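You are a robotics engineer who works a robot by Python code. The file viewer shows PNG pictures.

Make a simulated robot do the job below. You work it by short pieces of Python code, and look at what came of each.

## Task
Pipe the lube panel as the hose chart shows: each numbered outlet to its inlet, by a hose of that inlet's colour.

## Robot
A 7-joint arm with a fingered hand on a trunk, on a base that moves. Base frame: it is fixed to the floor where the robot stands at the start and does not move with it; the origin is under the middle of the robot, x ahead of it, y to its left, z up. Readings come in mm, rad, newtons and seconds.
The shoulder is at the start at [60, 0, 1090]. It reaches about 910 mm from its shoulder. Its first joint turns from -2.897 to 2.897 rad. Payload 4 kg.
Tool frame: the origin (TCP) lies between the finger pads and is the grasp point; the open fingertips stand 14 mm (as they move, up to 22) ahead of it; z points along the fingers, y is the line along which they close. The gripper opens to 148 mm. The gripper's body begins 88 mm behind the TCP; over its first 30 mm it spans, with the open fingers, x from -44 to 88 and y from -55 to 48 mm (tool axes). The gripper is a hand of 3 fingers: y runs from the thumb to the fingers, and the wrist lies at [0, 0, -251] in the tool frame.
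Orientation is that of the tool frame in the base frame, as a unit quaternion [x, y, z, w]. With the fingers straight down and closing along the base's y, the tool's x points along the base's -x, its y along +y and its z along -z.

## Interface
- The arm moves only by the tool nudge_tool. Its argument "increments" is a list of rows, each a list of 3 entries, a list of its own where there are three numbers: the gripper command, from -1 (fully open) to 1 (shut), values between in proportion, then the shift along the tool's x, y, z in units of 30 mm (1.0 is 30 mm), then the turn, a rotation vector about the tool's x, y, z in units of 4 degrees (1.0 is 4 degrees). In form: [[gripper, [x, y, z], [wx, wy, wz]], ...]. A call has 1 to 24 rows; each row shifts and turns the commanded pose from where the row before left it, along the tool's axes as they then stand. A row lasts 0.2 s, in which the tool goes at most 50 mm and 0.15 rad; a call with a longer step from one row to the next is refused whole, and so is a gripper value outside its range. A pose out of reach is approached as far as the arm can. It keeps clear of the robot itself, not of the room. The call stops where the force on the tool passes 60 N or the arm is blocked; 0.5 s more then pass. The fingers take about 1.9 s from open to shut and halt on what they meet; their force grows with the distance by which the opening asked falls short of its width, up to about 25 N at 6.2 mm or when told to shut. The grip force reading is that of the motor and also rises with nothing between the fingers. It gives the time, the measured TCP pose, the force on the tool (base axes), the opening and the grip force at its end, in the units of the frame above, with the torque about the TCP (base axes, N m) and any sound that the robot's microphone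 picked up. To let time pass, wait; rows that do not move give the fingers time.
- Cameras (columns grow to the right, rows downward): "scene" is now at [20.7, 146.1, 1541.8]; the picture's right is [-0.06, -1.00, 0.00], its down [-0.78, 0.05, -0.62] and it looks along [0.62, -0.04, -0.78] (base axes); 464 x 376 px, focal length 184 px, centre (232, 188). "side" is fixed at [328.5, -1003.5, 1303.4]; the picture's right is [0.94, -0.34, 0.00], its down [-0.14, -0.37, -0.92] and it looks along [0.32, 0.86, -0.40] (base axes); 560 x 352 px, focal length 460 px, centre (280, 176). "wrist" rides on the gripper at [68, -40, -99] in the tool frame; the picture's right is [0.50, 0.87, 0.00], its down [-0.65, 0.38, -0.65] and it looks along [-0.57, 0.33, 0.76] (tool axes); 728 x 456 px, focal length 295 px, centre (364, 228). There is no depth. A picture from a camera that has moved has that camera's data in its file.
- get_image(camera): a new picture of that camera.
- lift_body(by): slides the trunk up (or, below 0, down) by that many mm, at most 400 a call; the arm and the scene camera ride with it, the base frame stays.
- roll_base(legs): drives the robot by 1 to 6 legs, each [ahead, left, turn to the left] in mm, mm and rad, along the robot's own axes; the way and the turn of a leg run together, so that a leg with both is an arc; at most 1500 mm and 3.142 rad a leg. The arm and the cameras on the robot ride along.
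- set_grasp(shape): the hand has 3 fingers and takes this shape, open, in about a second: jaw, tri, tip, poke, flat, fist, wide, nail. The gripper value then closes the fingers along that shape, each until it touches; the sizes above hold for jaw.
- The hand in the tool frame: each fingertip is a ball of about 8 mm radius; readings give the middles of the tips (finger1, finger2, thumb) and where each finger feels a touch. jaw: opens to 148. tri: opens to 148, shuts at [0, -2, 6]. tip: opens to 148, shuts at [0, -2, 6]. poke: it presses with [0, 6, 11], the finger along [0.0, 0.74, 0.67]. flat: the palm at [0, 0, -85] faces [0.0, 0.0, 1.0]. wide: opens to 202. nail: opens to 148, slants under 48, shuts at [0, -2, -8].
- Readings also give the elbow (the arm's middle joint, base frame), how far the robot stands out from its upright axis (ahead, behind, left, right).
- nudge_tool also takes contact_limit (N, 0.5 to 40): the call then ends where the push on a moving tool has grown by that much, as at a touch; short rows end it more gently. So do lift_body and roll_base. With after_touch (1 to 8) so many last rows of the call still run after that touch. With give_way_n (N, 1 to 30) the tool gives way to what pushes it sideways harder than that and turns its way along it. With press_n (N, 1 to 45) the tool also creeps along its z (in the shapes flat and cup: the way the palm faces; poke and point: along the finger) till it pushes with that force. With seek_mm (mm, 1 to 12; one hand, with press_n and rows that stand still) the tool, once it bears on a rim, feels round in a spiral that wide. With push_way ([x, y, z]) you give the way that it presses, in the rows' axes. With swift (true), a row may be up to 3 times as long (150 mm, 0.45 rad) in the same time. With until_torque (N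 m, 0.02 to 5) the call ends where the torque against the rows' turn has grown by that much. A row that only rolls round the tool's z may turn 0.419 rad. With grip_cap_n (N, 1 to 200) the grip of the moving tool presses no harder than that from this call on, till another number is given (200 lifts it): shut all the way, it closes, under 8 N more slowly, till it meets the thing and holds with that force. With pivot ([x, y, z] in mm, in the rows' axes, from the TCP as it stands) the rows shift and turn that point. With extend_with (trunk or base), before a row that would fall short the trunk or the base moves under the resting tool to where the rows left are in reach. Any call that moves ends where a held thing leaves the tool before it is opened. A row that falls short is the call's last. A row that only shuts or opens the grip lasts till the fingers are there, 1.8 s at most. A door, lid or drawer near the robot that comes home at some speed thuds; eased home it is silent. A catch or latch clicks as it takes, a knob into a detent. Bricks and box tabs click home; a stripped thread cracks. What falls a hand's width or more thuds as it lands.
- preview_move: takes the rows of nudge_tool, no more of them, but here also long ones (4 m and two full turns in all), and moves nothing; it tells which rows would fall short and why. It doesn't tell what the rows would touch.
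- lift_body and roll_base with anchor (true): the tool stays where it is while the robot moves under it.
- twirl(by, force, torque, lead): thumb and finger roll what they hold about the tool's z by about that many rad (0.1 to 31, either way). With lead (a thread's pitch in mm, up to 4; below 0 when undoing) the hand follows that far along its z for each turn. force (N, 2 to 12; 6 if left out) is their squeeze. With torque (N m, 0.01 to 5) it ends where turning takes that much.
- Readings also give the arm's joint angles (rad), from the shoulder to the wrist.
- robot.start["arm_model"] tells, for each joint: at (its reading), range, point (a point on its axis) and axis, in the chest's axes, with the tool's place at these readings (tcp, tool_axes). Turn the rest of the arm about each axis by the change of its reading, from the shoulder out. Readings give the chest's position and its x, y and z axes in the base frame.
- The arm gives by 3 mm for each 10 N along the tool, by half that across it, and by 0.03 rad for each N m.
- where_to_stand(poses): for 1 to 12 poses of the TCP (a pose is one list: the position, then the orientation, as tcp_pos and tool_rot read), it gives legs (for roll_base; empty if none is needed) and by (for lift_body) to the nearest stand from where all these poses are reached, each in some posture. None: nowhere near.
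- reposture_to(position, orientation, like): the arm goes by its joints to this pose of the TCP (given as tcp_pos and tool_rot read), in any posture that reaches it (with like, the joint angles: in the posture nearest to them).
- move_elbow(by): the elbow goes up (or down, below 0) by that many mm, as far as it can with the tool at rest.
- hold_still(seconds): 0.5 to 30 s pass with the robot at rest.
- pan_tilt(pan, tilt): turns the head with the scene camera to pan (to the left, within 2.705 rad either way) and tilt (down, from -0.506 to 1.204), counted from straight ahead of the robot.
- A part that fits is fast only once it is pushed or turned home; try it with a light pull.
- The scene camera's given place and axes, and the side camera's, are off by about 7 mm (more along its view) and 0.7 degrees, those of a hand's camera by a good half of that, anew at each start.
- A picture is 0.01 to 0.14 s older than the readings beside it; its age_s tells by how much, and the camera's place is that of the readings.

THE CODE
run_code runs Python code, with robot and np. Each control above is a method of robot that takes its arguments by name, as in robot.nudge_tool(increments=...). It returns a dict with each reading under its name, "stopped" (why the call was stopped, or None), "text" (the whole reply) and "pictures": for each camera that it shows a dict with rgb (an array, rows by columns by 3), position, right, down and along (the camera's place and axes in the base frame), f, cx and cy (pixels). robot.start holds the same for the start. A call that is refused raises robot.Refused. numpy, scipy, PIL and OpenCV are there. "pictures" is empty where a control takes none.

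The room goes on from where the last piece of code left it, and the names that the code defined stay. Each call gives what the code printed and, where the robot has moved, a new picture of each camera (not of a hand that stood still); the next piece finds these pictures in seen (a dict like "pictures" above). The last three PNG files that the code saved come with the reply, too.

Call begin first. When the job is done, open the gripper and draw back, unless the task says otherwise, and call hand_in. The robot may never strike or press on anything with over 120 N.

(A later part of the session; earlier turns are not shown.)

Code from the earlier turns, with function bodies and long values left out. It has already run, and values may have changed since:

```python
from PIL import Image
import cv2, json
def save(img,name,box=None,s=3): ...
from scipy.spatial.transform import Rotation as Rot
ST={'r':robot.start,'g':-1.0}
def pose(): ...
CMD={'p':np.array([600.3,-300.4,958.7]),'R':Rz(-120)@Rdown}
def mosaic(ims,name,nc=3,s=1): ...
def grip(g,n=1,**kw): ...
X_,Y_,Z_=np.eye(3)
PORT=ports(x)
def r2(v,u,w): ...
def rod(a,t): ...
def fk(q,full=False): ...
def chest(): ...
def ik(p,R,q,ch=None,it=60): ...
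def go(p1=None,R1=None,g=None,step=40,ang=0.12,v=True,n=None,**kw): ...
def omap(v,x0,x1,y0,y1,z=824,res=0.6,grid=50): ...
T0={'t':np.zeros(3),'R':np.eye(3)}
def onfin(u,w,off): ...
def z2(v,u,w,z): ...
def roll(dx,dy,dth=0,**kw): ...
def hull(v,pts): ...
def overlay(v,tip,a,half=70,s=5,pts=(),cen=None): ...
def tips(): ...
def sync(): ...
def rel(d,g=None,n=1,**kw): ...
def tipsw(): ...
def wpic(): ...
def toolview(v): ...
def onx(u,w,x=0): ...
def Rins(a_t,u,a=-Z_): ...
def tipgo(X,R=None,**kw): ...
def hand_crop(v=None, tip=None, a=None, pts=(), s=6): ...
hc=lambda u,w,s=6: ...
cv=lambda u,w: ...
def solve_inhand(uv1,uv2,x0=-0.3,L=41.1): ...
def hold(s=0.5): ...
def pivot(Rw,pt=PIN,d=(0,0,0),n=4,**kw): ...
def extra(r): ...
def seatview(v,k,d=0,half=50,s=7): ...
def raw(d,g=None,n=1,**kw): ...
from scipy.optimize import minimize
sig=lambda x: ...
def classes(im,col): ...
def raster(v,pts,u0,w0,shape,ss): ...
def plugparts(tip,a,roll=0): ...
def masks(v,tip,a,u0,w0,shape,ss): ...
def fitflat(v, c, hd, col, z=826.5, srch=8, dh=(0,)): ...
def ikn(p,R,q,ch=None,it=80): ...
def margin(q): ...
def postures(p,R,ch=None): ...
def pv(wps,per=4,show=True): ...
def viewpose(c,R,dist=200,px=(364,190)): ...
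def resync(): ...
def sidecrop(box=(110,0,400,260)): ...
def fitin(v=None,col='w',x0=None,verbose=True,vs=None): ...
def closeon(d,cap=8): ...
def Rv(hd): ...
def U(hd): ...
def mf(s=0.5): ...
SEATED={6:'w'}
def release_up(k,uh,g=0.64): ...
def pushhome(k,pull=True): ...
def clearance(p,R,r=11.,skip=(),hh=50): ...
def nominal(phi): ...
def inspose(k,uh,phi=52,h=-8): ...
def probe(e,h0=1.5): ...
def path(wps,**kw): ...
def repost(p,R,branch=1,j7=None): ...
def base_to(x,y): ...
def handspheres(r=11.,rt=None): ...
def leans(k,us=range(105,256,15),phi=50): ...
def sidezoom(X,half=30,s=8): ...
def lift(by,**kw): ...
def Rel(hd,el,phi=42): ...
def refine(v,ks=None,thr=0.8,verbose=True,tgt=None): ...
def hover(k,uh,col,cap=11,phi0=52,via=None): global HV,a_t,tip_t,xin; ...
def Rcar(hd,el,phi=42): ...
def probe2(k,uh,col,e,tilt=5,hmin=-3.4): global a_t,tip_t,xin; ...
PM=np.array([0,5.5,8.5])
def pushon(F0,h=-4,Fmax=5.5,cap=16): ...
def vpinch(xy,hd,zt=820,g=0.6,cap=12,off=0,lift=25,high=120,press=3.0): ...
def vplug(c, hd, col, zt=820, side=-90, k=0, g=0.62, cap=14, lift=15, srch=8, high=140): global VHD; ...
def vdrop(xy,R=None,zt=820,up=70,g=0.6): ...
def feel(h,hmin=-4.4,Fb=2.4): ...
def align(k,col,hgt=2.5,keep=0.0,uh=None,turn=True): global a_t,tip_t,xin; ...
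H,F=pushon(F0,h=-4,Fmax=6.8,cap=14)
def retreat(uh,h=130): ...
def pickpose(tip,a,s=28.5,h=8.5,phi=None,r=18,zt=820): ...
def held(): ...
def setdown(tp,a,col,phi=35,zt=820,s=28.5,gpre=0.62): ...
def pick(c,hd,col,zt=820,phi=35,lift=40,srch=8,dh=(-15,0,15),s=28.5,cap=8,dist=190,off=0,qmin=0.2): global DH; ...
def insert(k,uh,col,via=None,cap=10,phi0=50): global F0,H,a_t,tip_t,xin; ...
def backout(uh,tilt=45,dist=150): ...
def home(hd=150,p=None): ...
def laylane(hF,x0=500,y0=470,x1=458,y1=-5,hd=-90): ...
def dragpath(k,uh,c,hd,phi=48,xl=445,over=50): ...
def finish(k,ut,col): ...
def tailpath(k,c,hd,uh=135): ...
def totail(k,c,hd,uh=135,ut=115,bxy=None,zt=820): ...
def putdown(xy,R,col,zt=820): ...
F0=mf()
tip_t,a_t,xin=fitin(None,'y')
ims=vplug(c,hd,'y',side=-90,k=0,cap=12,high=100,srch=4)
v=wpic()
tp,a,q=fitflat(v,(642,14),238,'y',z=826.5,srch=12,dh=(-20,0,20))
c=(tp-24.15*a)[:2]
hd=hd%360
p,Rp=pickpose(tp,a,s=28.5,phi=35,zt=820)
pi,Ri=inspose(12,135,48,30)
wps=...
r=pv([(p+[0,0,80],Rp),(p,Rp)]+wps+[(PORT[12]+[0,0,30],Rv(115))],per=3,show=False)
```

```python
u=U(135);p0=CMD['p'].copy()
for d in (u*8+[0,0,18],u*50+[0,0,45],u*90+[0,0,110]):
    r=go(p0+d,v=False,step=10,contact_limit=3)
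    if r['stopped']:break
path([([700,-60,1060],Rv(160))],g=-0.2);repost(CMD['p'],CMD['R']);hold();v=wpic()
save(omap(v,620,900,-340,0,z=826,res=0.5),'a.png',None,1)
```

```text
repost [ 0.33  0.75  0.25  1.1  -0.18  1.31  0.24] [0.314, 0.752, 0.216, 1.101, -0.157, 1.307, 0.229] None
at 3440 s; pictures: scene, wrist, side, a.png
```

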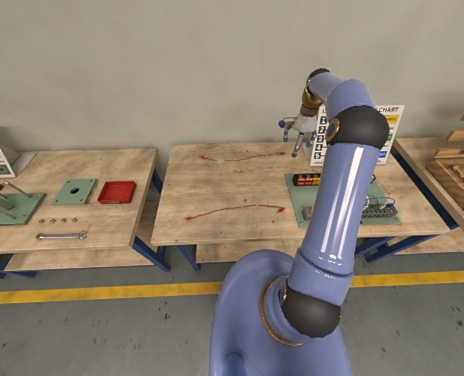

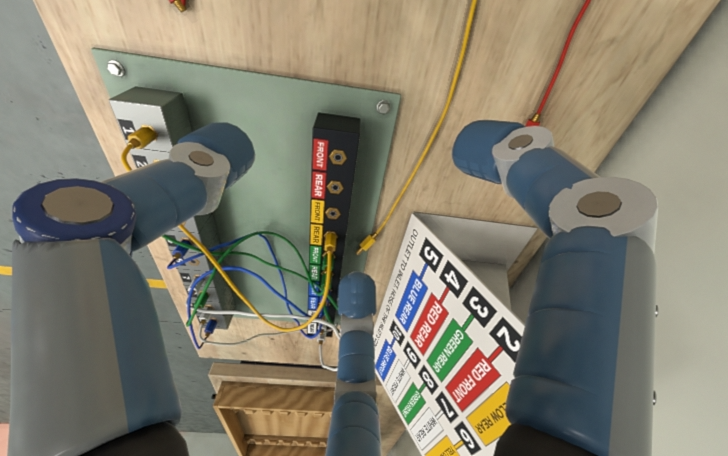

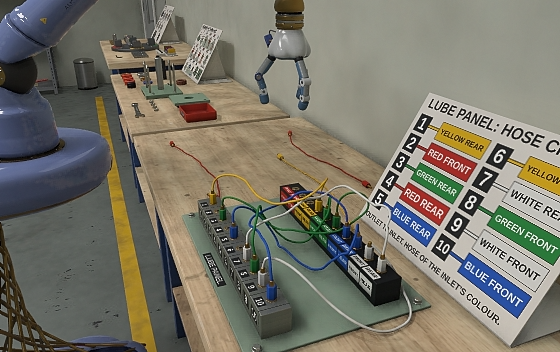

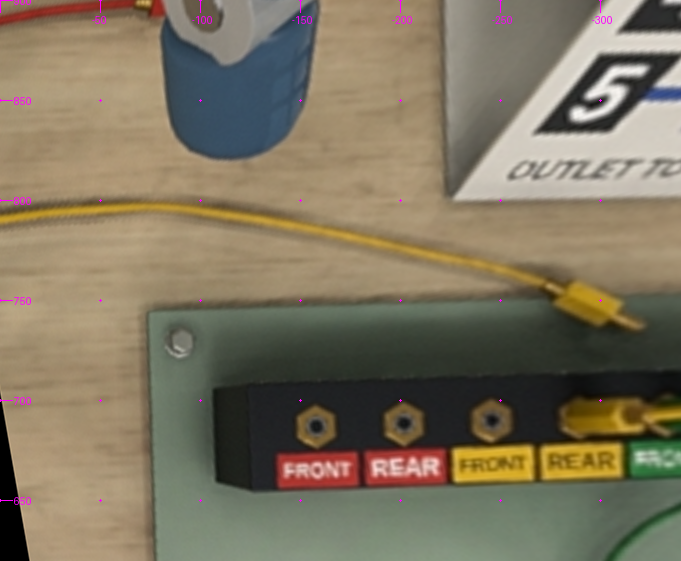

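```python
path([([660,50,1090],Rv(180))],g=0.2);base_to(80,260);path([([700,190,1020],Rv(195))]);repost(CMD['p'],CMD['R']);hold();v=wpic()
im=omap(v,640,860,80,300,z=826.5,res=0.5);B=cv2.erode((classes(im,'y')[0]>0.5).astype(np.uint8),np.ones((15,15)));ys,xs=np.nonzero(B);c=(860-ys.mean()*0.5,300-xs.mean()*0.5);print(c)
tp,a,q=fitflat(v,c,105,'y',z=826.5,srch=4,dh=(-30,-15,0,15,30));c=(tp-24.15*a)[:2];hd=np.degrees(np.arctan2(a[1],a[0]))%360
ims=vplug(c,hd,'y',side=90,k=0,cap=12,high=100,srch=4);assert held();h0=VHD[0]+VHD[1]
path([([745,300,855],Rv(185)),([735,420,855],Rv(185)),([600,440,852],Rv(198))],step=14);vdrop((595,435),up=130)
path([([690,60,1030],Rv(200))],g=0);hold();v=wpic()
save(omap(v,560,920,-160,140,z=826,res=0.7),'a.png',None,1)
```

```text
rolled [80.4, 261.5, -0.006] [79.6, 259.1, 1139.3] None []
repost [-0.02  0.75 -0.24  1.24  0.18  1.17 -0.49] [-0.017, 0.747, -0.227, 1.239, 0.164, 1.171, -0.48] None
(np.float64(765.3169934640523), np.float64(172.6625816993464))
fit y centre [765.48 173.38] hd 87.6 q 0.72
clear [('f30', 6, 99.0), ('f30', 8, 99.0), ('f30', 18, 99.0)]
fit y centre [764.57 174.92] hd 88.7 q 0.78
down [829.4 828.8 829.2] [-0.35 -0.38  2.09]
w 17.9 ff 4.7 tips [[11.1, 6.4, 4.5], [-13.5, 7.9, 4.8], [0.2, -16.8, 6.2]] touch [[10.5, 2.1, 8.6], [-9.5, 4.9, 7.0], [0.8, -11.5, 9.2]] F [0.26, -0.22, 3.22]
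w 13.6 ff 8.8 tips [[10.7, 5.3, 5.4], [-8.5, 2.7, 2.7], [0.8, -10.8, 3.6]] touch [[10.2, -0.2, 11.5], [-5.3, 3.1, 11.2], [2.4, -7.9, 6.4]] F [0.01, -0.11, 0.19]
drop at [596.4 436.4 842.7]
at 3475 s; pictures: scene, wrist, side, a.png
```

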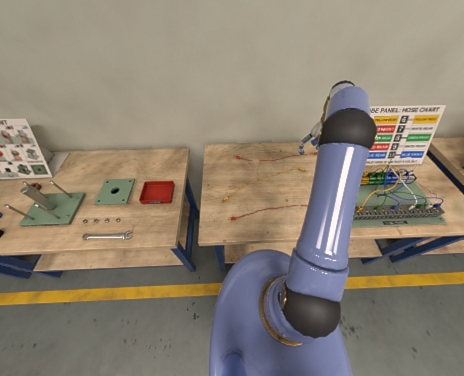

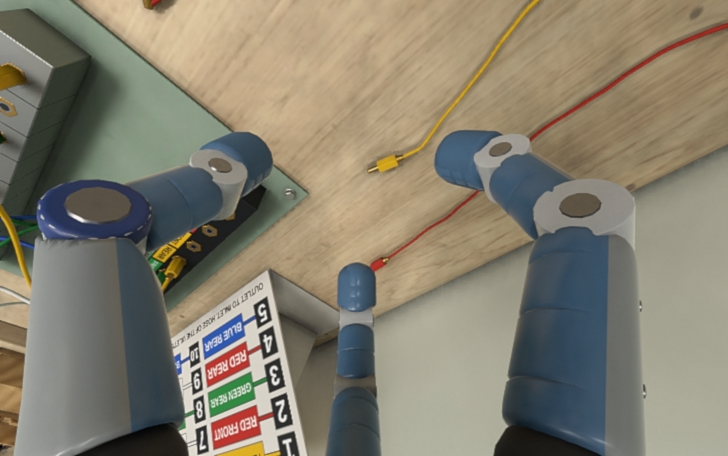

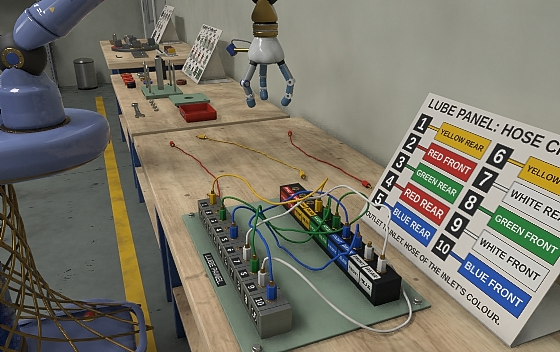

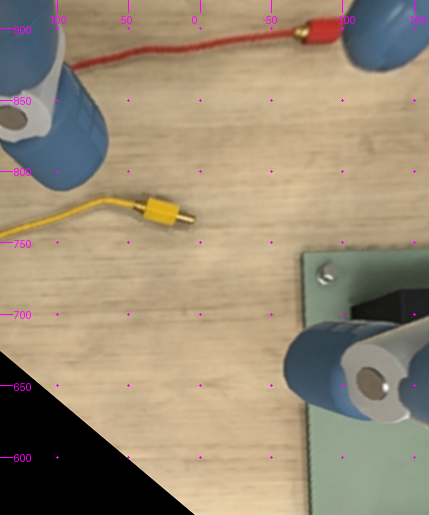

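```python
def fitin(v=None,col='w',x0=None,verbose=True,vs=None):
    vs=vs or [v or wpic()];ss=4;u0,w0,n=300,145,125
    Bs=[];Cs=[]
    for v in vs:
        im=np.array(Image.fromarray(v['rgb']).crop((u0,w0,u0+n,w0+n)).resize((n*ss,)*2,Image.BICUBIC))
        B_,C_,(H_,S_,V)=classes(im,col);Bs.append(B_);Cs.append(C_)
    B_=np.min(Bs,0);C_=np.min(Cs,0)
    fing=sig((14-np.abs(H_-207))/2)*sig((S_-0.22)/0.04)
    fing=cv2.dilate(cv2.morphologyEx(fing,cv2.MORPH_OPEN,np.ones((9,9))),np.ones((5,5)))
    B_=(B_-0.5)*(1-fing);C_=(C_-0.5)*(1-fing)
    def mk(x):
        ph,yw=np.radians(x[3]*2),np.radians(x[4]*2);a=np.array([np.sin(yw),-np.sin(ph)*np.cos(yw),np.cos(ph)*np.cos(yw)]);return np.array(x[:3])+27*a,a
    k=(295/135*ss)**2
    def f(x):
        br,cl=masks(T0,*mk(x),u0,w0,B_.shape,ss)
        return -((br*B_).sum()+0.3*(cl*C_).sum())/k*2+((x[0]+0.4)/0.4)**2+(x[4]/0.9)**2+((x[1]-6.6)/1.2)**2+((x[2]-10.3)/0.9)**2
    if x0 is None: c0=sorted([(f([-0.4,y,z,ph/2,0]),-0.4,y,z,ph/2,0) for y in (5,7.5) for z in (9,11) for ph in (35,42,49,56,63,70,77)])[:2];c0=[c[1:] for c in c0]
    else: c0=[x0]
    best=None
    for x in c0:
        for rep in range(2):
            r=minimize(f,x,method='Nelder-Mead',options=dict(initial_simplex=np.array(x)+np.vstack([np.zeros(5),1.2*np.eye(5)]),xatol=0.05,fatol=0.02));x=r.x
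        if best is None or r.fun<best.fun:best=r
    tip,a=mk(best.x)
    if verbose:print('inhand',np.round(best.x[:3],1),'phi %.1f yaw %.1f'%(best.x[3]*2,best.x[4]*2),'score %.0f'%-best.fun)
    return tip,a,best.x
tp,a,q=fitflat(v,(772,27),-103,'y',z=826.5,srch=8,dh=(-15,0,15));c=(tp-24.15*a)[:2];hd=np.degrees(np.arctan2(a[1],a[0]))%360
base_to(80,60)
ims=vplug(c,hd,'y',side=-90,k=0,cap=12,high=120,srch=8);assert held()
path([([710,10,855],Rv(172)),([655,-10,852],Rv(175))],step=12);vdrop((650,-15),up=130);hold();v=wpic()
tp,a,q=fitflat(v,(650,-15),260,'y',z=826.5,srch=12,dh=(-20,0,20));c=(tp-24.15*a)[:2];hd=np.degrees(np.arctan2(a[1],a[0]))%360
```

```text
fit y centre [772.13  28.57] hd -104.9 q 0.64
rolled [77.4, 60.9, -0.004] [78.9, 58.4, 1140.5] None []
clear [('f30', 6, 99.0), ('f30', 8, 99.0), ('f30', 18, 99.0)]
fit y centre [773.81  27.68] hd 254.9 q 0.91
down [829.45 829.86 828.99] [-0.5   0.5   3.01]
w 15.9 ff 4.6 tips [[11.5, 8.4, 4.6], [-13.7, 8.7, 6.9], [0.2, -16.6, 6.1]] touch [[11.5, 3.0, 8.1], [-9.7, 3.9, 8.0], [0.4, -10.8, 9.2]] F [-0.07, -0.33, 2.83]
w 14.3 ff 8.3 tips [[10.1, 5.4, 4.2], [-11.4, 5.9, 4.7], [0.1, -14.5, 4.3]] touch [[10.2, 1.2, 12.2], [-8.7, 1.8, 8.1], [0.9, -9.8, 8.1]] F [0.4, -0.24, -0.29]
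drop at [649.  -13.1 837.8]
fit y centre [646.66  -8.94] hd 256.8 q 0.83
at 3501 s; pictures: scene, wrist, side
```

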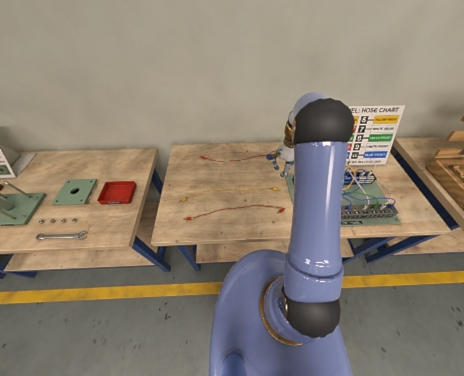

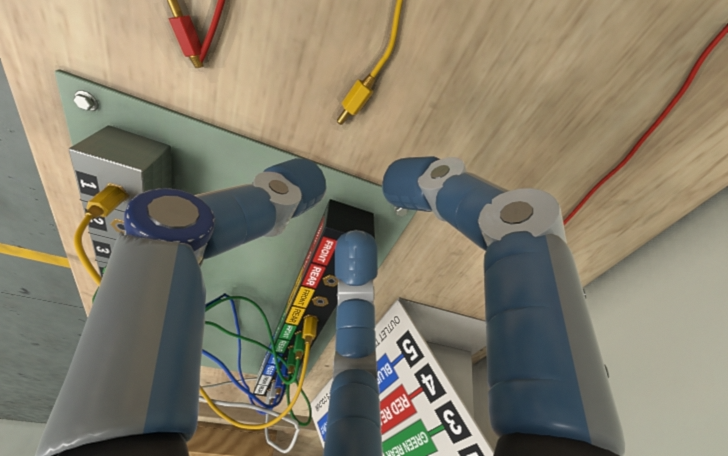

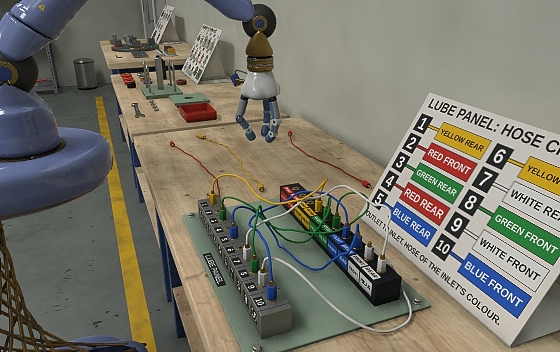

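```python
def insert(k,uh,col,cap=10,x0=None):
    global tip_t,a_t,xin,F0,H
    grip(1,1,grip_cap_n=cap);ims=[]
    if x0 is None: v=wpic();tip_t,a_t,xin=fitin(v,col);ims=[hand_crop(v,tip_t,a_t,s=3)]
    phi=xin[3]*2
    if not(25<phi<78) or abs(xin[4]*2)>8 or not held(): mosaic(ims,'b.png',1);raise RuntimeError('odd fit')
    keep=float(np.clip(phi-59,0,17)+np.clip((phi-50)*0.4,0,3));tg=-Z_+U(uh)*np.tan(np.radians(keep))
    R=Rins(a_t,U(uh),tg);print('keep %.0f'%keep,'clear',clearance(PORT[k]+[0,0,-4]-R@tip_t,R))
    path([(PORT[k]+[0,0,18]-R@tip_t,R),(PORT[k]+[0,0,7]-R@tip_t,R)],step=12);resync()
    im,e=align(k,col,hgt=3,keep=keep,uh=uh);ims.append(im)
    if abs(xin[3]*2-phi)>9: mosaic(ims,'b.png',2);raise RuntimeError('fit jumped')
    for tr in range(3):
        im,e=align(k,col,hgt=1.5,keep=keep,uh=uh,turn=False);ims.append(im)
        H,F0,F=feel(1.5,hmin=-3.4)
        if H<-2 or not held() or keep>9:break
        raw([0,0,4.5],n=2);hold()
    tips();ims.append(hand_crop(None,tip_t,a_t,s=3))
    if H>-2 or not held() or keep>9 or abs(F0[2])>1.5: print('CHECK',F0);mosaic(ims,'b.png',4,0.8);return False
    u=U(uh);w=np.cross(u,Z_);turn=max(0,xin[3]*2-keep-48);n=max(1,int(np.ceil(max(turn,keep)/5)))
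    if turn+keep>1:
      for i in range(n):
        pivot(Rot.from_rotvec(w*np.radians(turn/n)).as_matrix(),pt=PM,d=u*(24*np.tan(np.radians(keep))/n)+[0,0,-0.7],n=2);H-=0.7;F=mf()-F0;print(' pivot',F)
    H,F=pushon(F0,h=H,Fmax=6.5,cap=14);tips()
    ims=ims[-3:]+[hand_crop(None,None,None,s=3)];mosaic(ims,'b.png',4,0.8);return True
path([([650,0,1020],Rv(250))]);repost(CMD['p'],CMD['R'])
p,Rp=pickpose(tp,a,s=28.5,phi=35,zt=820);pi,Ri=inspose(12,135,52,30)
wps=[([620,-80,885],Rel(260,-3)),([610,-205,890],Rel(265,-8)),([640,-130,945],Rel(205,-50)),([650,-120,945],Rel(145,-85,48))]
r=pv([(p+[0,0,80],Rp),(p,Rp)]+wps+[(pi,Ri),(PORT[12]+[0,0,30],Rv(115))],per=3,show=False);assert 'every row' in r['text'],r['text']
pick(c,hd,'y',zt=820)
path(wps,step=25,ang=0.12);hold();v=wpic();tip_t,a_t,xin=fitin(v,'y');save(hand_crop(v,tip_t,a_t,s=3),'b.png',None,1)
```

```text
repost [ 0.03  0.59 -0.11  1.5   0.07  1.05 -1.38] [0.058, 0.585, -0.07, 1.511, 0.042, 1.045, -1.368] None
fit y centre [646.23  -9.74] hd 257.2 q 0.75
finger z [828.21 828.28] dz 0.1 [[21.8, 17.5, 11.9], [-22.3, 17.8, 10.7], None]
fit y centre [646.44  -8.96] hd -102.6 q 0.80
correction [0.04 0.54 0.  ] dh 0.3
w 15.2 ff 8.0 tips [[13.0, 3.5, 4.0], [-12.1, 3.0, 4.1], [0.4, -8.7, 3.3]] touch [[8.6, 4.4, 6.5], [-6.2, 5.1, 5.8], [-0.6, -4.6, 7.2]] F [0.25, 0.0, 2.37]
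   z [829.57 829.87 839.96]
w 14.2 ff 8.1 tips [[11.1, 2.4, 3.8], [-11.6, 2.7, 4.4], [0.1, -8.2, 1.6]] touch [[6.6, 4.9, 7.2], [-6.0, 4.4, 7.4], None] F [0.5, -0.4, -0.4]
inhand [-0.5  6.6 10.3] phi 45.0 yaw -0.8 score 78
at 3551 s; pictures: scene, wrist, side, a.png, b.png
```

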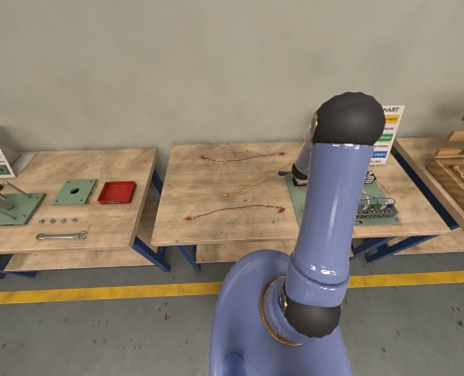

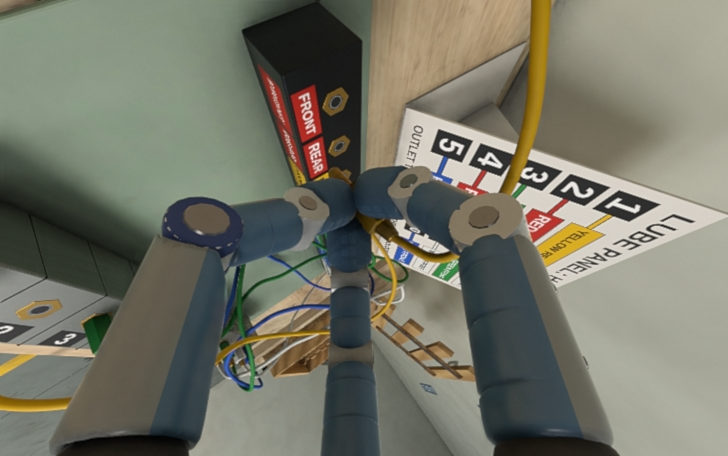

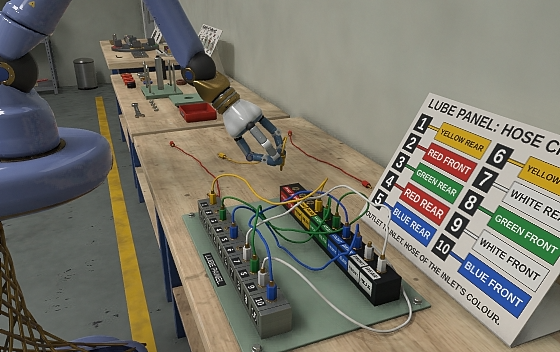

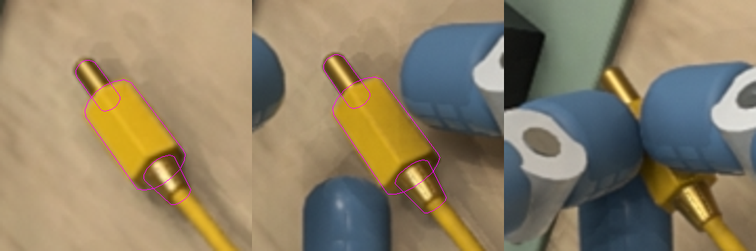

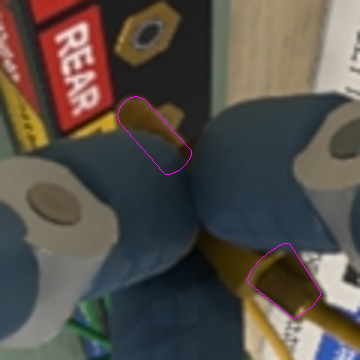

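```python
tt,aa=nominal(48);R=Rins(aa,U(135));path([(PORT[12]+[-10,35,30]-R@tt,R)],step=15)
insert(12,135,'y',x0=xin)
```

```text
keep 0 clear [('f270', 'ib', 8.9), ('f150', 'ib', 17.9), ('f30', 'ib', 18.2)]
inhand [-0.5  5.3  9.5] phi 48.7 yaw 1.4 score 88
  e [-2.39  1.69  5.62] a [-0.02  0.07 -1.  ]
inhand [-0.4  6.1 10.2] phi 49.1 yaw -0.4 score 84
  e [-0.18 -0.71  3.36] a [-0.03 -0.01 -1.  ]
feel [(0.5, 0.4), (-0.5, 0.0), (-1.5, 0.3), (-2.5, 0.2), (-3.5, 0.5)] [ 0.3  -0.22  0.46]
w 12.6 ff 10.3 tips [[10.8, 1.5, 3.8], [-9.8, 1.8, 4.2], [0.4, -7.0, 1.9]] touch [[5.5, 3.8, 8.2], [-6.0, 3.9, 7.5], None] F [0.05, -0.3, 0.45]
['stopped in row 2: the held thing left the tool; the commanded pose is now the measured one']
 pivot [ 0.31 -0.41  0.67]
pushon [(-5.5, 2.0), (-6.8, 3.1), (-8.1, 3.9), (-9.4, 3.0), (-10.7, 3.3), (-12.0, 5.8)] [0.53 0.05 5.81]
w 11.9 ff 14.0 tips [[10.4, 2.9, 4.7], [-10.2, 3.7, 3.9], [-0.3, -4.8, 1.4]] touch [[6.2, 5.4, 8.5], [-6.5, 4.5, 9.0], None] F [0.28, -0.03, 5.8]
at 3575 s; pictures: scene, wrist, side, b.png
```

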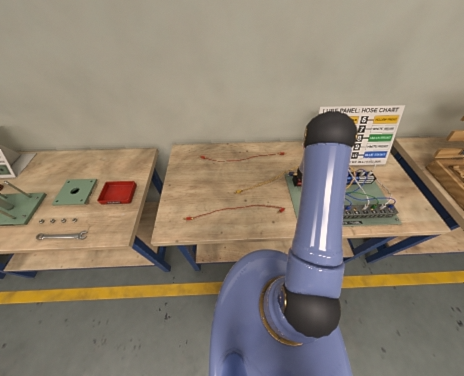

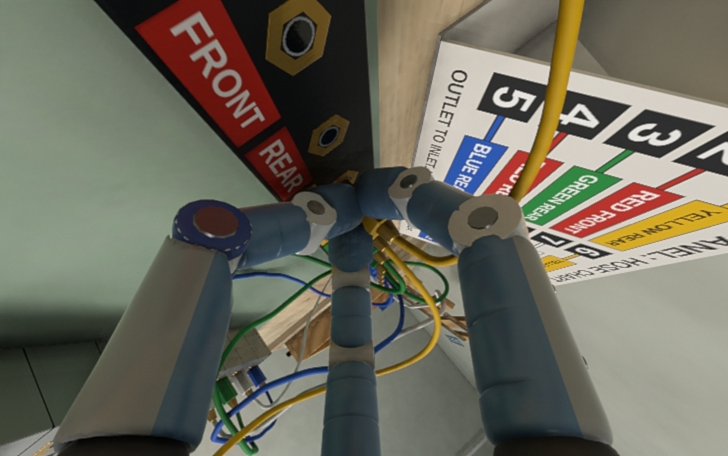

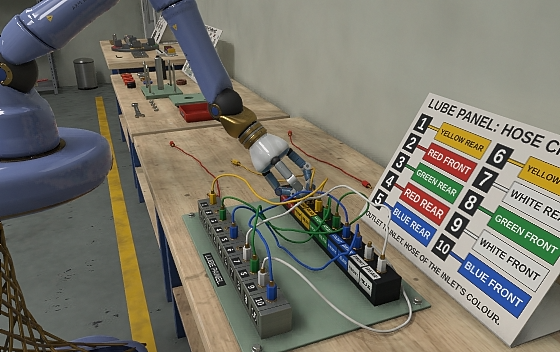

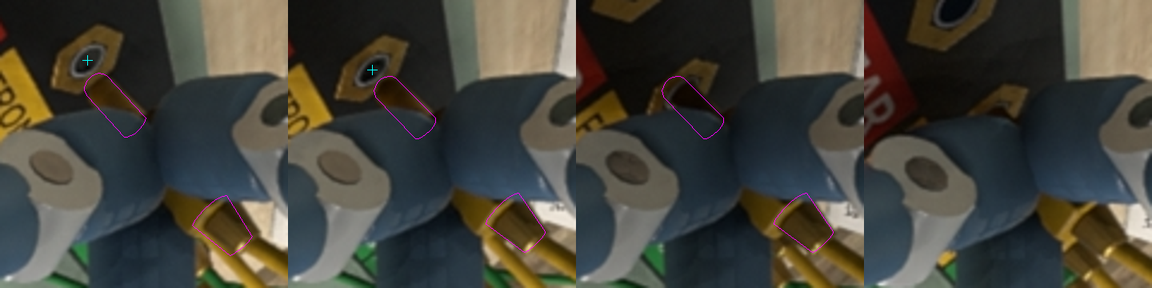

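```python
import inspect
ok=finish(12,115,'y')
print('ok',ok)
if ok:
    print(backout(112))
print(SEATED.keys())
```

```text
t 3581.8 p [689.7, -209.5, 907.0] F [0.2, 0.3, 0.8] w 25.4 ff 0.1 stop None
   err [-0.62  0.05 -5.17] [ 0.22  0.05 -0.04]
refine [(10, 0.98), (11, 0.98)] [0.21 0.37 0.36] res 0.06
w 7.9 ff 25.1 tips [[4.9, 9.0, 5.7], [-14.0, 0.8, 5.5], [0.2, -10.0, 4.9]] touch [[1.9, 5.6, 4.6], [-10.3, -0.2, 4.6], [-0.8, -5.1, 5.5]] F [0.42, 0.21, 0.4]
[(-0.0, -0.2), (2.7, -0.5), (6.1, -0.5), (9.1, -0.7), (11.1, -0.9), (13.3, -1.3), (17.3, -1.7), (19.3, -1.3), (21.4, -1.6)]
  pull [ 3.57  2.52 -4.21] 0.1
refine [(10, 0.98), (11, 0.98)] [ 0.36  0.42 -0.58] res 0.13
NO SNAP
ok False
dict_keys([6, 8, 18, 19, 4, 17, 9, 16, 2, 15, 14, 7, 0, 13])
at 3603 s; pictures: scene, wrist, side, a.png
```

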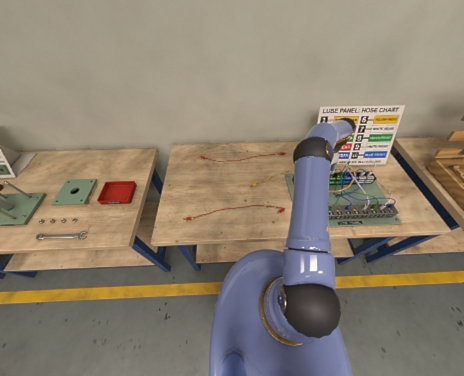

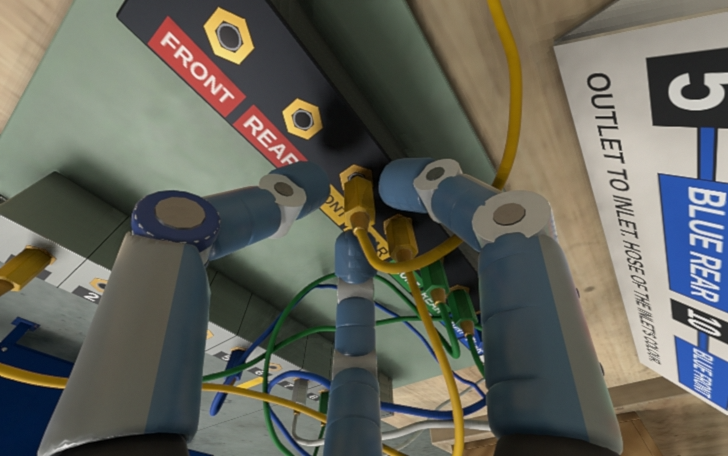

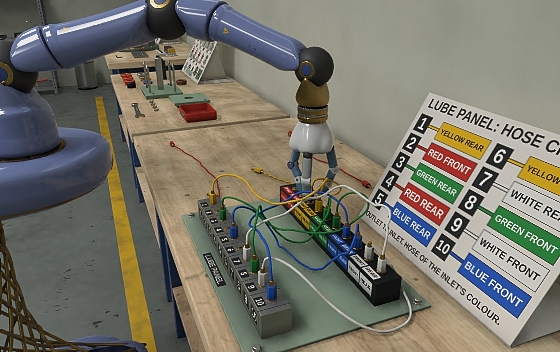

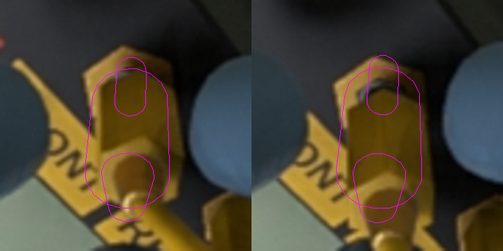

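```python
import dis
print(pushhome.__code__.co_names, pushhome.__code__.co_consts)
v=wpic()
ims=[seatview(v,12,d) for d in (0,4,8)]
mosaic(ims,'a.png',3,0.7)
print(PORT[12],PORT[13],PORT[11])
r=hold(); print(r['text'] if r else '')
```

```text
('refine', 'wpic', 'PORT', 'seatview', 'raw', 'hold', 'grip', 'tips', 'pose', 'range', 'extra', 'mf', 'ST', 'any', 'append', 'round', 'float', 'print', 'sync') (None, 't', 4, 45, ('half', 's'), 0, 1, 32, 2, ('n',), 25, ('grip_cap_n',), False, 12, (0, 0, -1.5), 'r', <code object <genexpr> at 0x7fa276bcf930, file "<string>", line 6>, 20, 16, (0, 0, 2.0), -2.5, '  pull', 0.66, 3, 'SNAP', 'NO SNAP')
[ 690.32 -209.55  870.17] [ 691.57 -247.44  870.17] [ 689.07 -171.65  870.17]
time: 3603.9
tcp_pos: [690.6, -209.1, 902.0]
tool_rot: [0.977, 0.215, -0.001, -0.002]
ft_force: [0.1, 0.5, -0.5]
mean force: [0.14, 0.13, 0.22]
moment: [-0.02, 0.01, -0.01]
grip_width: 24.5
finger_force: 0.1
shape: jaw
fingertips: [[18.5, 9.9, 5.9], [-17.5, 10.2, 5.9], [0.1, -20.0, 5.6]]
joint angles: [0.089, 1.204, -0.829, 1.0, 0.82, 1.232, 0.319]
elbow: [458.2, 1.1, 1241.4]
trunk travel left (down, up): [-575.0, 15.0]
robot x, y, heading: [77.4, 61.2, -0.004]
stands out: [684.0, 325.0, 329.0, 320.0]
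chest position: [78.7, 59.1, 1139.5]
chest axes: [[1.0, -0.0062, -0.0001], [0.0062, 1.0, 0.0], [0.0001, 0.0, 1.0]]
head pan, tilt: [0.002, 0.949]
at 3604 s; pictures: scene, wrist, side, a.png
```

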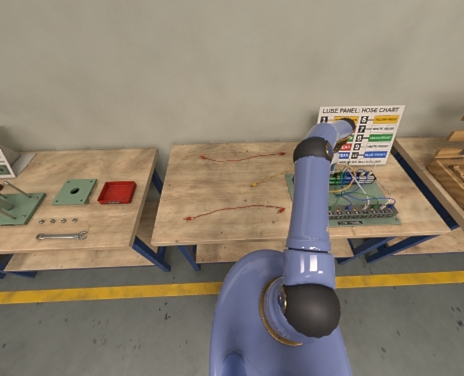

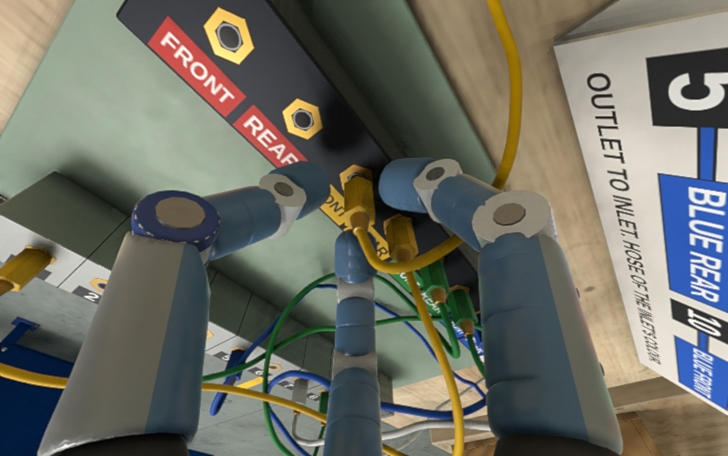

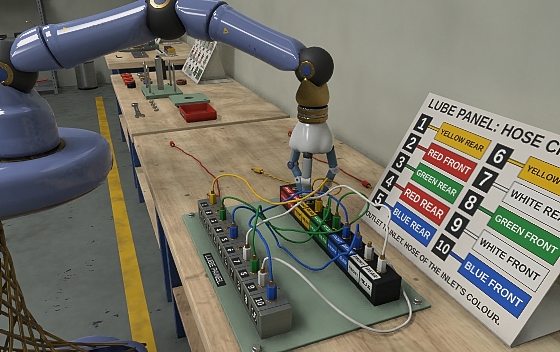

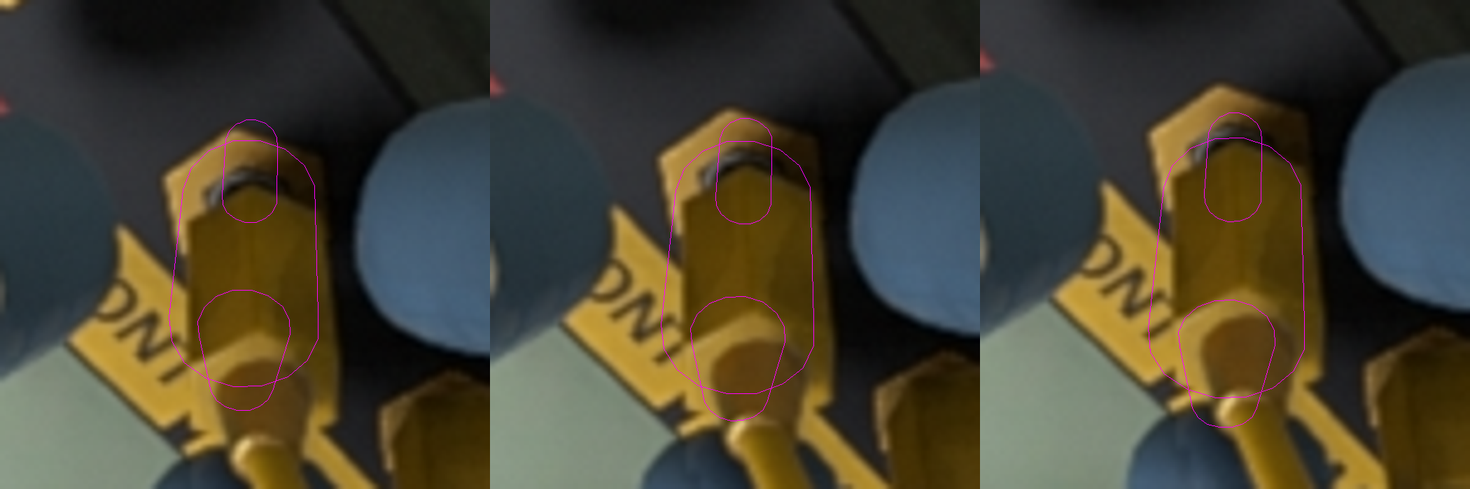

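```python
import io
s=io.StringIO();dis.dis(pushhome,file=s)
L=[l for l in s.getvalue().splitlines()]
out=[]
for l in L:
    t=l.split()
    if not t: out.append('\n');continue
    if '(' in l: out.append(l[l.index('(')+1:l.rindex(')')][:30])
    else:
        op=[x for x in t if x.isupper() or '_' in x]
        if op and op[0] not in('PUSH_NULL','PRECALL','CACHE','POP_TOP','RESUME'): out.append('<'+op[0][:14]+'>')
print(' '.join(out))
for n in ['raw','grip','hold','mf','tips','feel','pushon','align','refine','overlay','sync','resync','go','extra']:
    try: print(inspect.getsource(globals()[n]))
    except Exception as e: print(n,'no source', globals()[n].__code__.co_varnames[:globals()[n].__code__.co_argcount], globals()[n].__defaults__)
```

```text
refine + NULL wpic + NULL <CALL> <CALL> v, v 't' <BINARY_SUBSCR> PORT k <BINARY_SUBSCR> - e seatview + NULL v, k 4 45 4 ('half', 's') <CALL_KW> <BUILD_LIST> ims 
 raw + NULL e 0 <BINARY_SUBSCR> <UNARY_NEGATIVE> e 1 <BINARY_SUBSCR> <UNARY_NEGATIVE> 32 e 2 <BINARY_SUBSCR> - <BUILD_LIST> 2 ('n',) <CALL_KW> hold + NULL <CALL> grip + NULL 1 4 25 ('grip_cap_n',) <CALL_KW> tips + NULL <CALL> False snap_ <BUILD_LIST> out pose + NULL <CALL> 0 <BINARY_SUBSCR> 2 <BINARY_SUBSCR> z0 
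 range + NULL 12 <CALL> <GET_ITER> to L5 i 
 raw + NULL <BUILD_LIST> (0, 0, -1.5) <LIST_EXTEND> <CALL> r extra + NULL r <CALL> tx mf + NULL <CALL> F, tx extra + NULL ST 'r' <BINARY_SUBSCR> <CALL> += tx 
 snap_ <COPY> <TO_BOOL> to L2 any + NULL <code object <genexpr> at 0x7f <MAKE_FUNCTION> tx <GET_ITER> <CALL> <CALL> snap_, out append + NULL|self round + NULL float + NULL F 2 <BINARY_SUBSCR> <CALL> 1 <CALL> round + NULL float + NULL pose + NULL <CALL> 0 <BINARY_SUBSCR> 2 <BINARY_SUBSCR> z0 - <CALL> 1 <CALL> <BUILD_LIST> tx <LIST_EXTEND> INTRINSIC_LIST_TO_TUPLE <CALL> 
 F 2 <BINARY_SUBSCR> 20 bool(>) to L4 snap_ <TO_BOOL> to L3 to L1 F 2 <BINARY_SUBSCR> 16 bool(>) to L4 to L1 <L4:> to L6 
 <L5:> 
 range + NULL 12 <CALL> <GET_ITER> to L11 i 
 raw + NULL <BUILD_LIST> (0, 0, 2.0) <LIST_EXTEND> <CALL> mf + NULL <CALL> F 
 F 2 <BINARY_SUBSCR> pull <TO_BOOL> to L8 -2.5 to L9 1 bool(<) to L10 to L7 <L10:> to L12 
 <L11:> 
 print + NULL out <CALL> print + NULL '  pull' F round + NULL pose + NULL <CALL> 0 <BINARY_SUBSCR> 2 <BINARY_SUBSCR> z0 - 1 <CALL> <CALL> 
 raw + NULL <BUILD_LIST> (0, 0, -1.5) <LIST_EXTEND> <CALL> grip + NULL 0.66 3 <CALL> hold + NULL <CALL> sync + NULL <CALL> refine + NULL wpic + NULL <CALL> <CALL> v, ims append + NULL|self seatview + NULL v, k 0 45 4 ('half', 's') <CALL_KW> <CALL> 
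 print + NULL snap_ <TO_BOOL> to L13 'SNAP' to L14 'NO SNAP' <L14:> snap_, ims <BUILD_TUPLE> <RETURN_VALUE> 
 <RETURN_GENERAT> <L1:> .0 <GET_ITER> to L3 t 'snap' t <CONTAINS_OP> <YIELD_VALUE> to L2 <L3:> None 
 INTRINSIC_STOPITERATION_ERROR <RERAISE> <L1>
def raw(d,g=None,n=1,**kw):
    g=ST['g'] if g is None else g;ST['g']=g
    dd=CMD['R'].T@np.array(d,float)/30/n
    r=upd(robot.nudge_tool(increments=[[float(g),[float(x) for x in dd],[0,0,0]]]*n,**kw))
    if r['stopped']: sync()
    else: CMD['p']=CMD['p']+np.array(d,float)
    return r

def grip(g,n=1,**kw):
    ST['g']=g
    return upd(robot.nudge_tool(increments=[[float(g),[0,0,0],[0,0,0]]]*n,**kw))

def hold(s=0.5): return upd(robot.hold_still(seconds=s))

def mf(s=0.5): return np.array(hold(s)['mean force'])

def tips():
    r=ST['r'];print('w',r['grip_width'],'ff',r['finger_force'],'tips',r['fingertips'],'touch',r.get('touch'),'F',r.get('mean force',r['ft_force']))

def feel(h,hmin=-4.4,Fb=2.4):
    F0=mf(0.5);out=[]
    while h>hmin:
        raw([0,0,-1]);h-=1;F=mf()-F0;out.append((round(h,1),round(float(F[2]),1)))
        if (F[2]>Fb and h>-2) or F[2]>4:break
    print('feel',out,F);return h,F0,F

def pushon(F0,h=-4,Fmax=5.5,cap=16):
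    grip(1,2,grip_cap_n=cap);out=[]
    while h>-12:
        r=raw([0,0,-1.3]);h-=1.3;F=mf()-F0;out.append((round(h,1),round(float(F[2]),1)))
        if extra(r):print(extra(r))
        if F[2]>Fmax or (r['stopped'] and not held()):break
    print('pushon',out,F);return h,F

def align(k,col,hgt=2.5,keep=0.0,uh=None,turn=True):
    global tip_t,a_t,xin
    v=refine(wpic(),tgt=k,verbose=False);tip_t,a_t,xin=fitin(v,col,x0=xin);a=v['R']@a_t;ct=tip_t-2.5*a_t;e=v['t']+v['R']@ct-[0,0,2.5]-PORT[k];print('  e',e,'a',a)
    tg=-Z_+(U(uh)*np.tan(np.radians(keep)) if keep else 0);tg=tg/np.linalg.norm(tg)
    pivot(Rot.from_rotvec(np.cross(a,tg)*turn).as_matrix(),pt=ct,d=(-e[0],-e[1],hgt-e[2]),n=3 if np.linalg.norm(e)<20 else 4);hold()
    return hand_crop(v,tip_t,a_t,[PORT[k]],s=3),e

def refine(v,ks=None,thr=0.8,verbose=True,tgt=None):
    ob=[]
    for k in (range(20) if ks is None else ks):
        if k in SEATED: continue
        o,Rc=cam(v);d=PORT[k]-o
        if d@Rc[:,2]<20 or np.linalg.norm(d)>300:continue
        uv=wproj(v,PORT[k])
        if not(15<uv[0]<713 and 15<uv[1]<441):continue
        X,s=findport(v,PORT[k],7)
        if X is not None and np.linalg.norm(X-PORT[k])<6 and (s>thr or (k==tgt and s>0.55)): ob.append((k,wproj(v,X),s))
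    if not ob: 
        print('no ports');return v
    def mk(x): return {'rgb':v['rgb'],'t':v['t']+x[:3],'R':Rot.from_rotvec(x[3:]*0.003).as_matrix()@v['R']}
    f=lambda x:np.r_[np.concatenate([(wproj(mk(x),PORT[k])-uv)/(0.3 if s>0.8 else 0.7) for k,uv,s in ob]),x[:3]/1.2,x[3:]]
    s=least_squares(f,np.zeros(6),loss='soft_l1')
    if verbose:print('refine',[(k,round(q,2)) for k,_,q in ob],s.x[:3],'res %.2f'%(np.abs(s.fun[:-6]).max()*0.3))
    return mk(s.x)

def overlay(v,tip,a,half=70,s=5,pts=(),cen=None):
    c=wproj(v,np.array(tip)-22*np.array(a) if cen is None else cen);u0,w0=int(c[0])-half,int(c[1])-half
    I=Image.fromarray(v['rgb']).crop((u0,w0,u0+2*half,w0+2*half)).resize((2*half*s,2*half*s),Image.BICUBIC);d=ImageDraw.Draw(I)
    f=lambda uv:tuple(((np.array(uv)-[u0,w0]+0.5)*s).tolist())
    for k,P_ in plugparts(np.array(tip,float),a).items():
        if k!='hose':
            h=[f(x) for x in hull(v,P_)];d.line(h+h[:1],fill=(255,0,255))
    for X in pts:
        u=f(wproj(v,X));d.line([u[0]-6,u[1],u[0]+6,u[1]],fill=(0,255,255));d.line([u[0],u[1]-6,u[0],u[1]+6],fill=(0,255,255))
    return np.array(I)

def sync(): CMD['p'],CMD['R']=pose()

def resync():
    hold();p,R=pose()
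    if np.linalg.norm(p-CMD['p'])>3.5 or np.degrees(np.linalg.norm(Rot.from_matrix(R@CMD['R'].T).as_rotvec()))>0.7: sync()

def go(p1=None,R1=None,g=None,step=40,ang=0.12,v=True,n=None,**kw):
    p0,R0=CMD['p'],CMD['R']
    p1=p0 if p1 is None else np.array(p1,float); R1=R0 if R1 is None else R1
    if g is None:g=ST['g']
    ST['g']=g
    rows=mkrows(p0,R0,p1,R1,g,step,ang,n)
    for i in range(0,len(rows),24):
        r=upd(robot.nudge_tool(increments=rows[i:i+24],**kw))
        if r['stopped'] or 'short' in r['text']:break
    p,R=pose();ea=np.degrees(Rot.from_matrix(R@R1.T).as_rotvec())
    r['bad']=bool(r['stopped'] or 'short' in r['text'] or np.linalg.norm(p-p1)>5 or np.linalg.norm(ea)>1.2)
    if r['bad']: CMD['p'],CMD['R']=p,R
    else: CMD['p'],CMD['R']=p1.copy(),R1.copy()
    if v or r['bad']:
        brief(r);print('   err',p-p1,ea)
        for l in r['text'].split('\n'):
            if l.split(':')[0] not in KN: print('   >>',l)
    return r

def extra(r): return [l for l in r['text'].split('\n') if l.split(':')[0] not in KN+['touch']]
at 3604 s; pictures: none, as the robot has not moved
```

```python
F0=mf();print(F0)
grip(1,6,grip_cap_n=5);F=mf()-F0;tips();print(F)
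v=refine(wpic());print(v['t']-PORT[12])
ims=[seatview(v,12,8,half=45,s=4)]
out=[]
for i in range(7):
    r=raw([0,0,-1.3]);F=mf()-F0;out.append((np.round(F,1).tolist(),round(pose()[0][2],1),extra(r)))
    if F[2]>4.5:break
for o in out:print(o)
tips()
v=refine(wpic());ims.append(seatview(v,12,4,half=45,s=4));mosaic(ims,'a.png',2,1)
```

```text
[0.3  0.07 0.12]
w 7.8 ff 4.9 tips [[11.3, 6.0, 5.5], [-14.5, 7.1, 5.6], [-0.2, -11.3, 6.3]] touch [[4.9, 5.7, 6.7], [-8.6, 7.5, 6.8], [-2.0, -5.0, 5.9]] F [0.51, -0.19, 0.05]
[ 0.21 -0.26 -0.07]
refine [(1, 0.97), (10, 0.98), (11, 0.99)] [ 0.42  0.43 -0.65] res 0.09
[ 0.79  0.87 31.18]
([0.1, 1.1, -1.4], np.float64(901.0), [])
([0.3, 0.5, -0.3], np.float64(900.6), [])
([-0.0, 0.4, 2.3], np.float64(900.4), [])
([0.1, 1.4, 4.0], np.float64(900.0), [])
([0.4, 0.5, 6.2], np.float64(900.7), [])
w 7.5 ff 5.0 tips [[10.9, 5.2, 6.3], [-12.7, 6.6, 6.0], [-0.2, -9.6, 6.5]] touch [[5.6, 5.1, 7.3], [-8.0, 7.2, 5.9], [-1.5, -4.7, 5.9]] F [0.66, 0.57, 6.31]
refine [(1, 0.98), (10, 0.98), (11, 0.99)] [ 0.01 -0.7  -0.24] res 0.07
at 3612 s; pictures: scene, wrist, side, a.png
```

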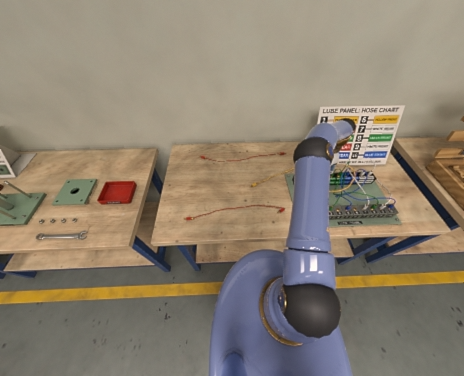

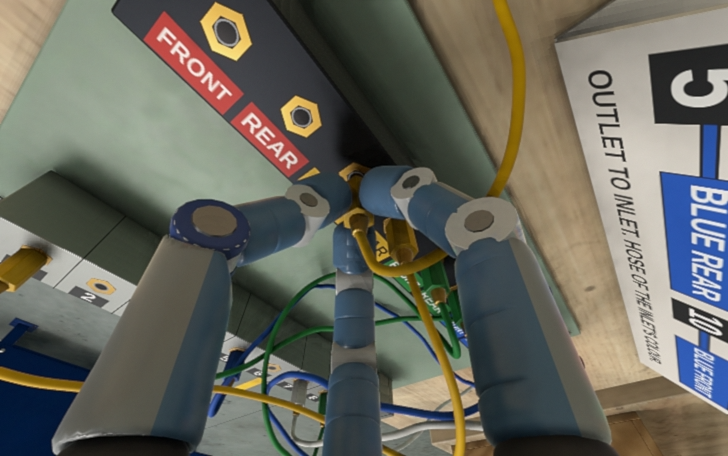

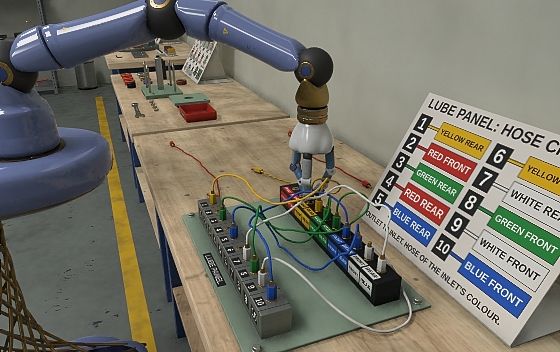

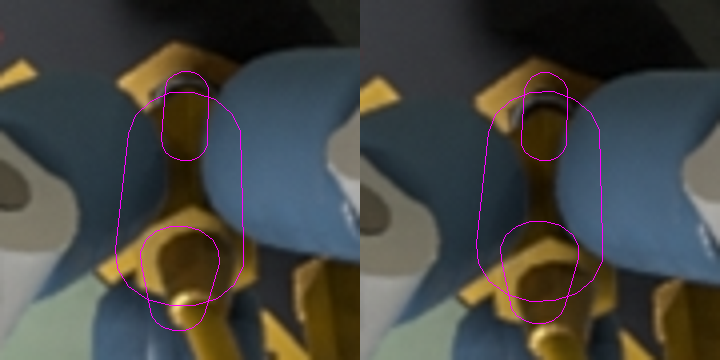

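```python
raw([0,0,3.0],n=2);hold()
raw(CMD['R']@np.array([0,-1.8,0]));hold()
grip(1,3,grip_cap_n=25);F=mf()-F0;tips();print(F)
v=refine(wpic());print(v['t']-PORT[12])
ims=[seatview(v,12,7,half=45,s=4)]
out=[];snap_=False
for i in range(14):
    r=raw([0,0,-1.5]);tx=extra(r);F=mf()-F0;tx+=extra(ST['r']);snap_=snap_ or any('snap' in t for t in tx)
    out.append((np.round(F,1).tolist(),round(float(pose()[0][2]),1),tx))
    if F[2]>22 or (snap_ and F[2]>14) or pose()[0][2]<890:break
for o in out:print(o)
tips()
v=refine(wpic());ims.append(seatview(v,12,0,half=45,s=4));mosaic(ims,'a.png',2,1)
```

```text
w 6.4 ff 22.6 tips [[10.4, -2.9, 5.1], [-8.1, 9.7, 4.6], [-0.2, -7.2, 4.4]] touch [[5.7, -0.4, 5.5], [-4.6, 8.7, 5.2], [0.8, -2.9, 5.3]] F [0.58, 0.17, -0.36]
[ 0.28  0.1  -0.48]
refine [(1, 0.97), (10, 0.97), (11, 0.99)] [ 0.31 -0.92  0.33] res 0.07
[-1.41  1.02 29.96]
([-1.5, 0.1, 1.8], 901.1, [])
([-3.4, 0.8, 2.2], 899.1, [])
([-3.8, 0.6, 4.5], 898.8, [])
([-3.7, 0.5, 7.1], 898.2, [])
([-4.7, 0.8, 10.2], 898.6, [])
([-4.5, 0.4, 10.7], 898.3, [])
([-7.0, 1.1, 15.1], 898.0, [])
([-6.8, 1.1, 17.4], 897.8, [])
([-7.0, 0.7, 18.9], 895.4, [])
([-7.7, 1.4, 20.9], 894.9, [])
([-8.9, 1.9, 22.9], 895.3, [])
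w 7.4 ff 25.2 tips [[10.4, -6.4, 2.3], [-1.9, 13.0, 2.7], [0.1, -6.3, 2.7]] touch [None, [1.3, 11.0, 2.2], [2.9, -3.0, 2.8]] F [-8.63, 2.01, 23.0]
refine [(1, 0.97), (10, 0.98), (11, 0.98)] [ 0.81 -0.87 -0.17] res 0.04
at 3626 s; pictures: scene, wrist, side, a.png
```

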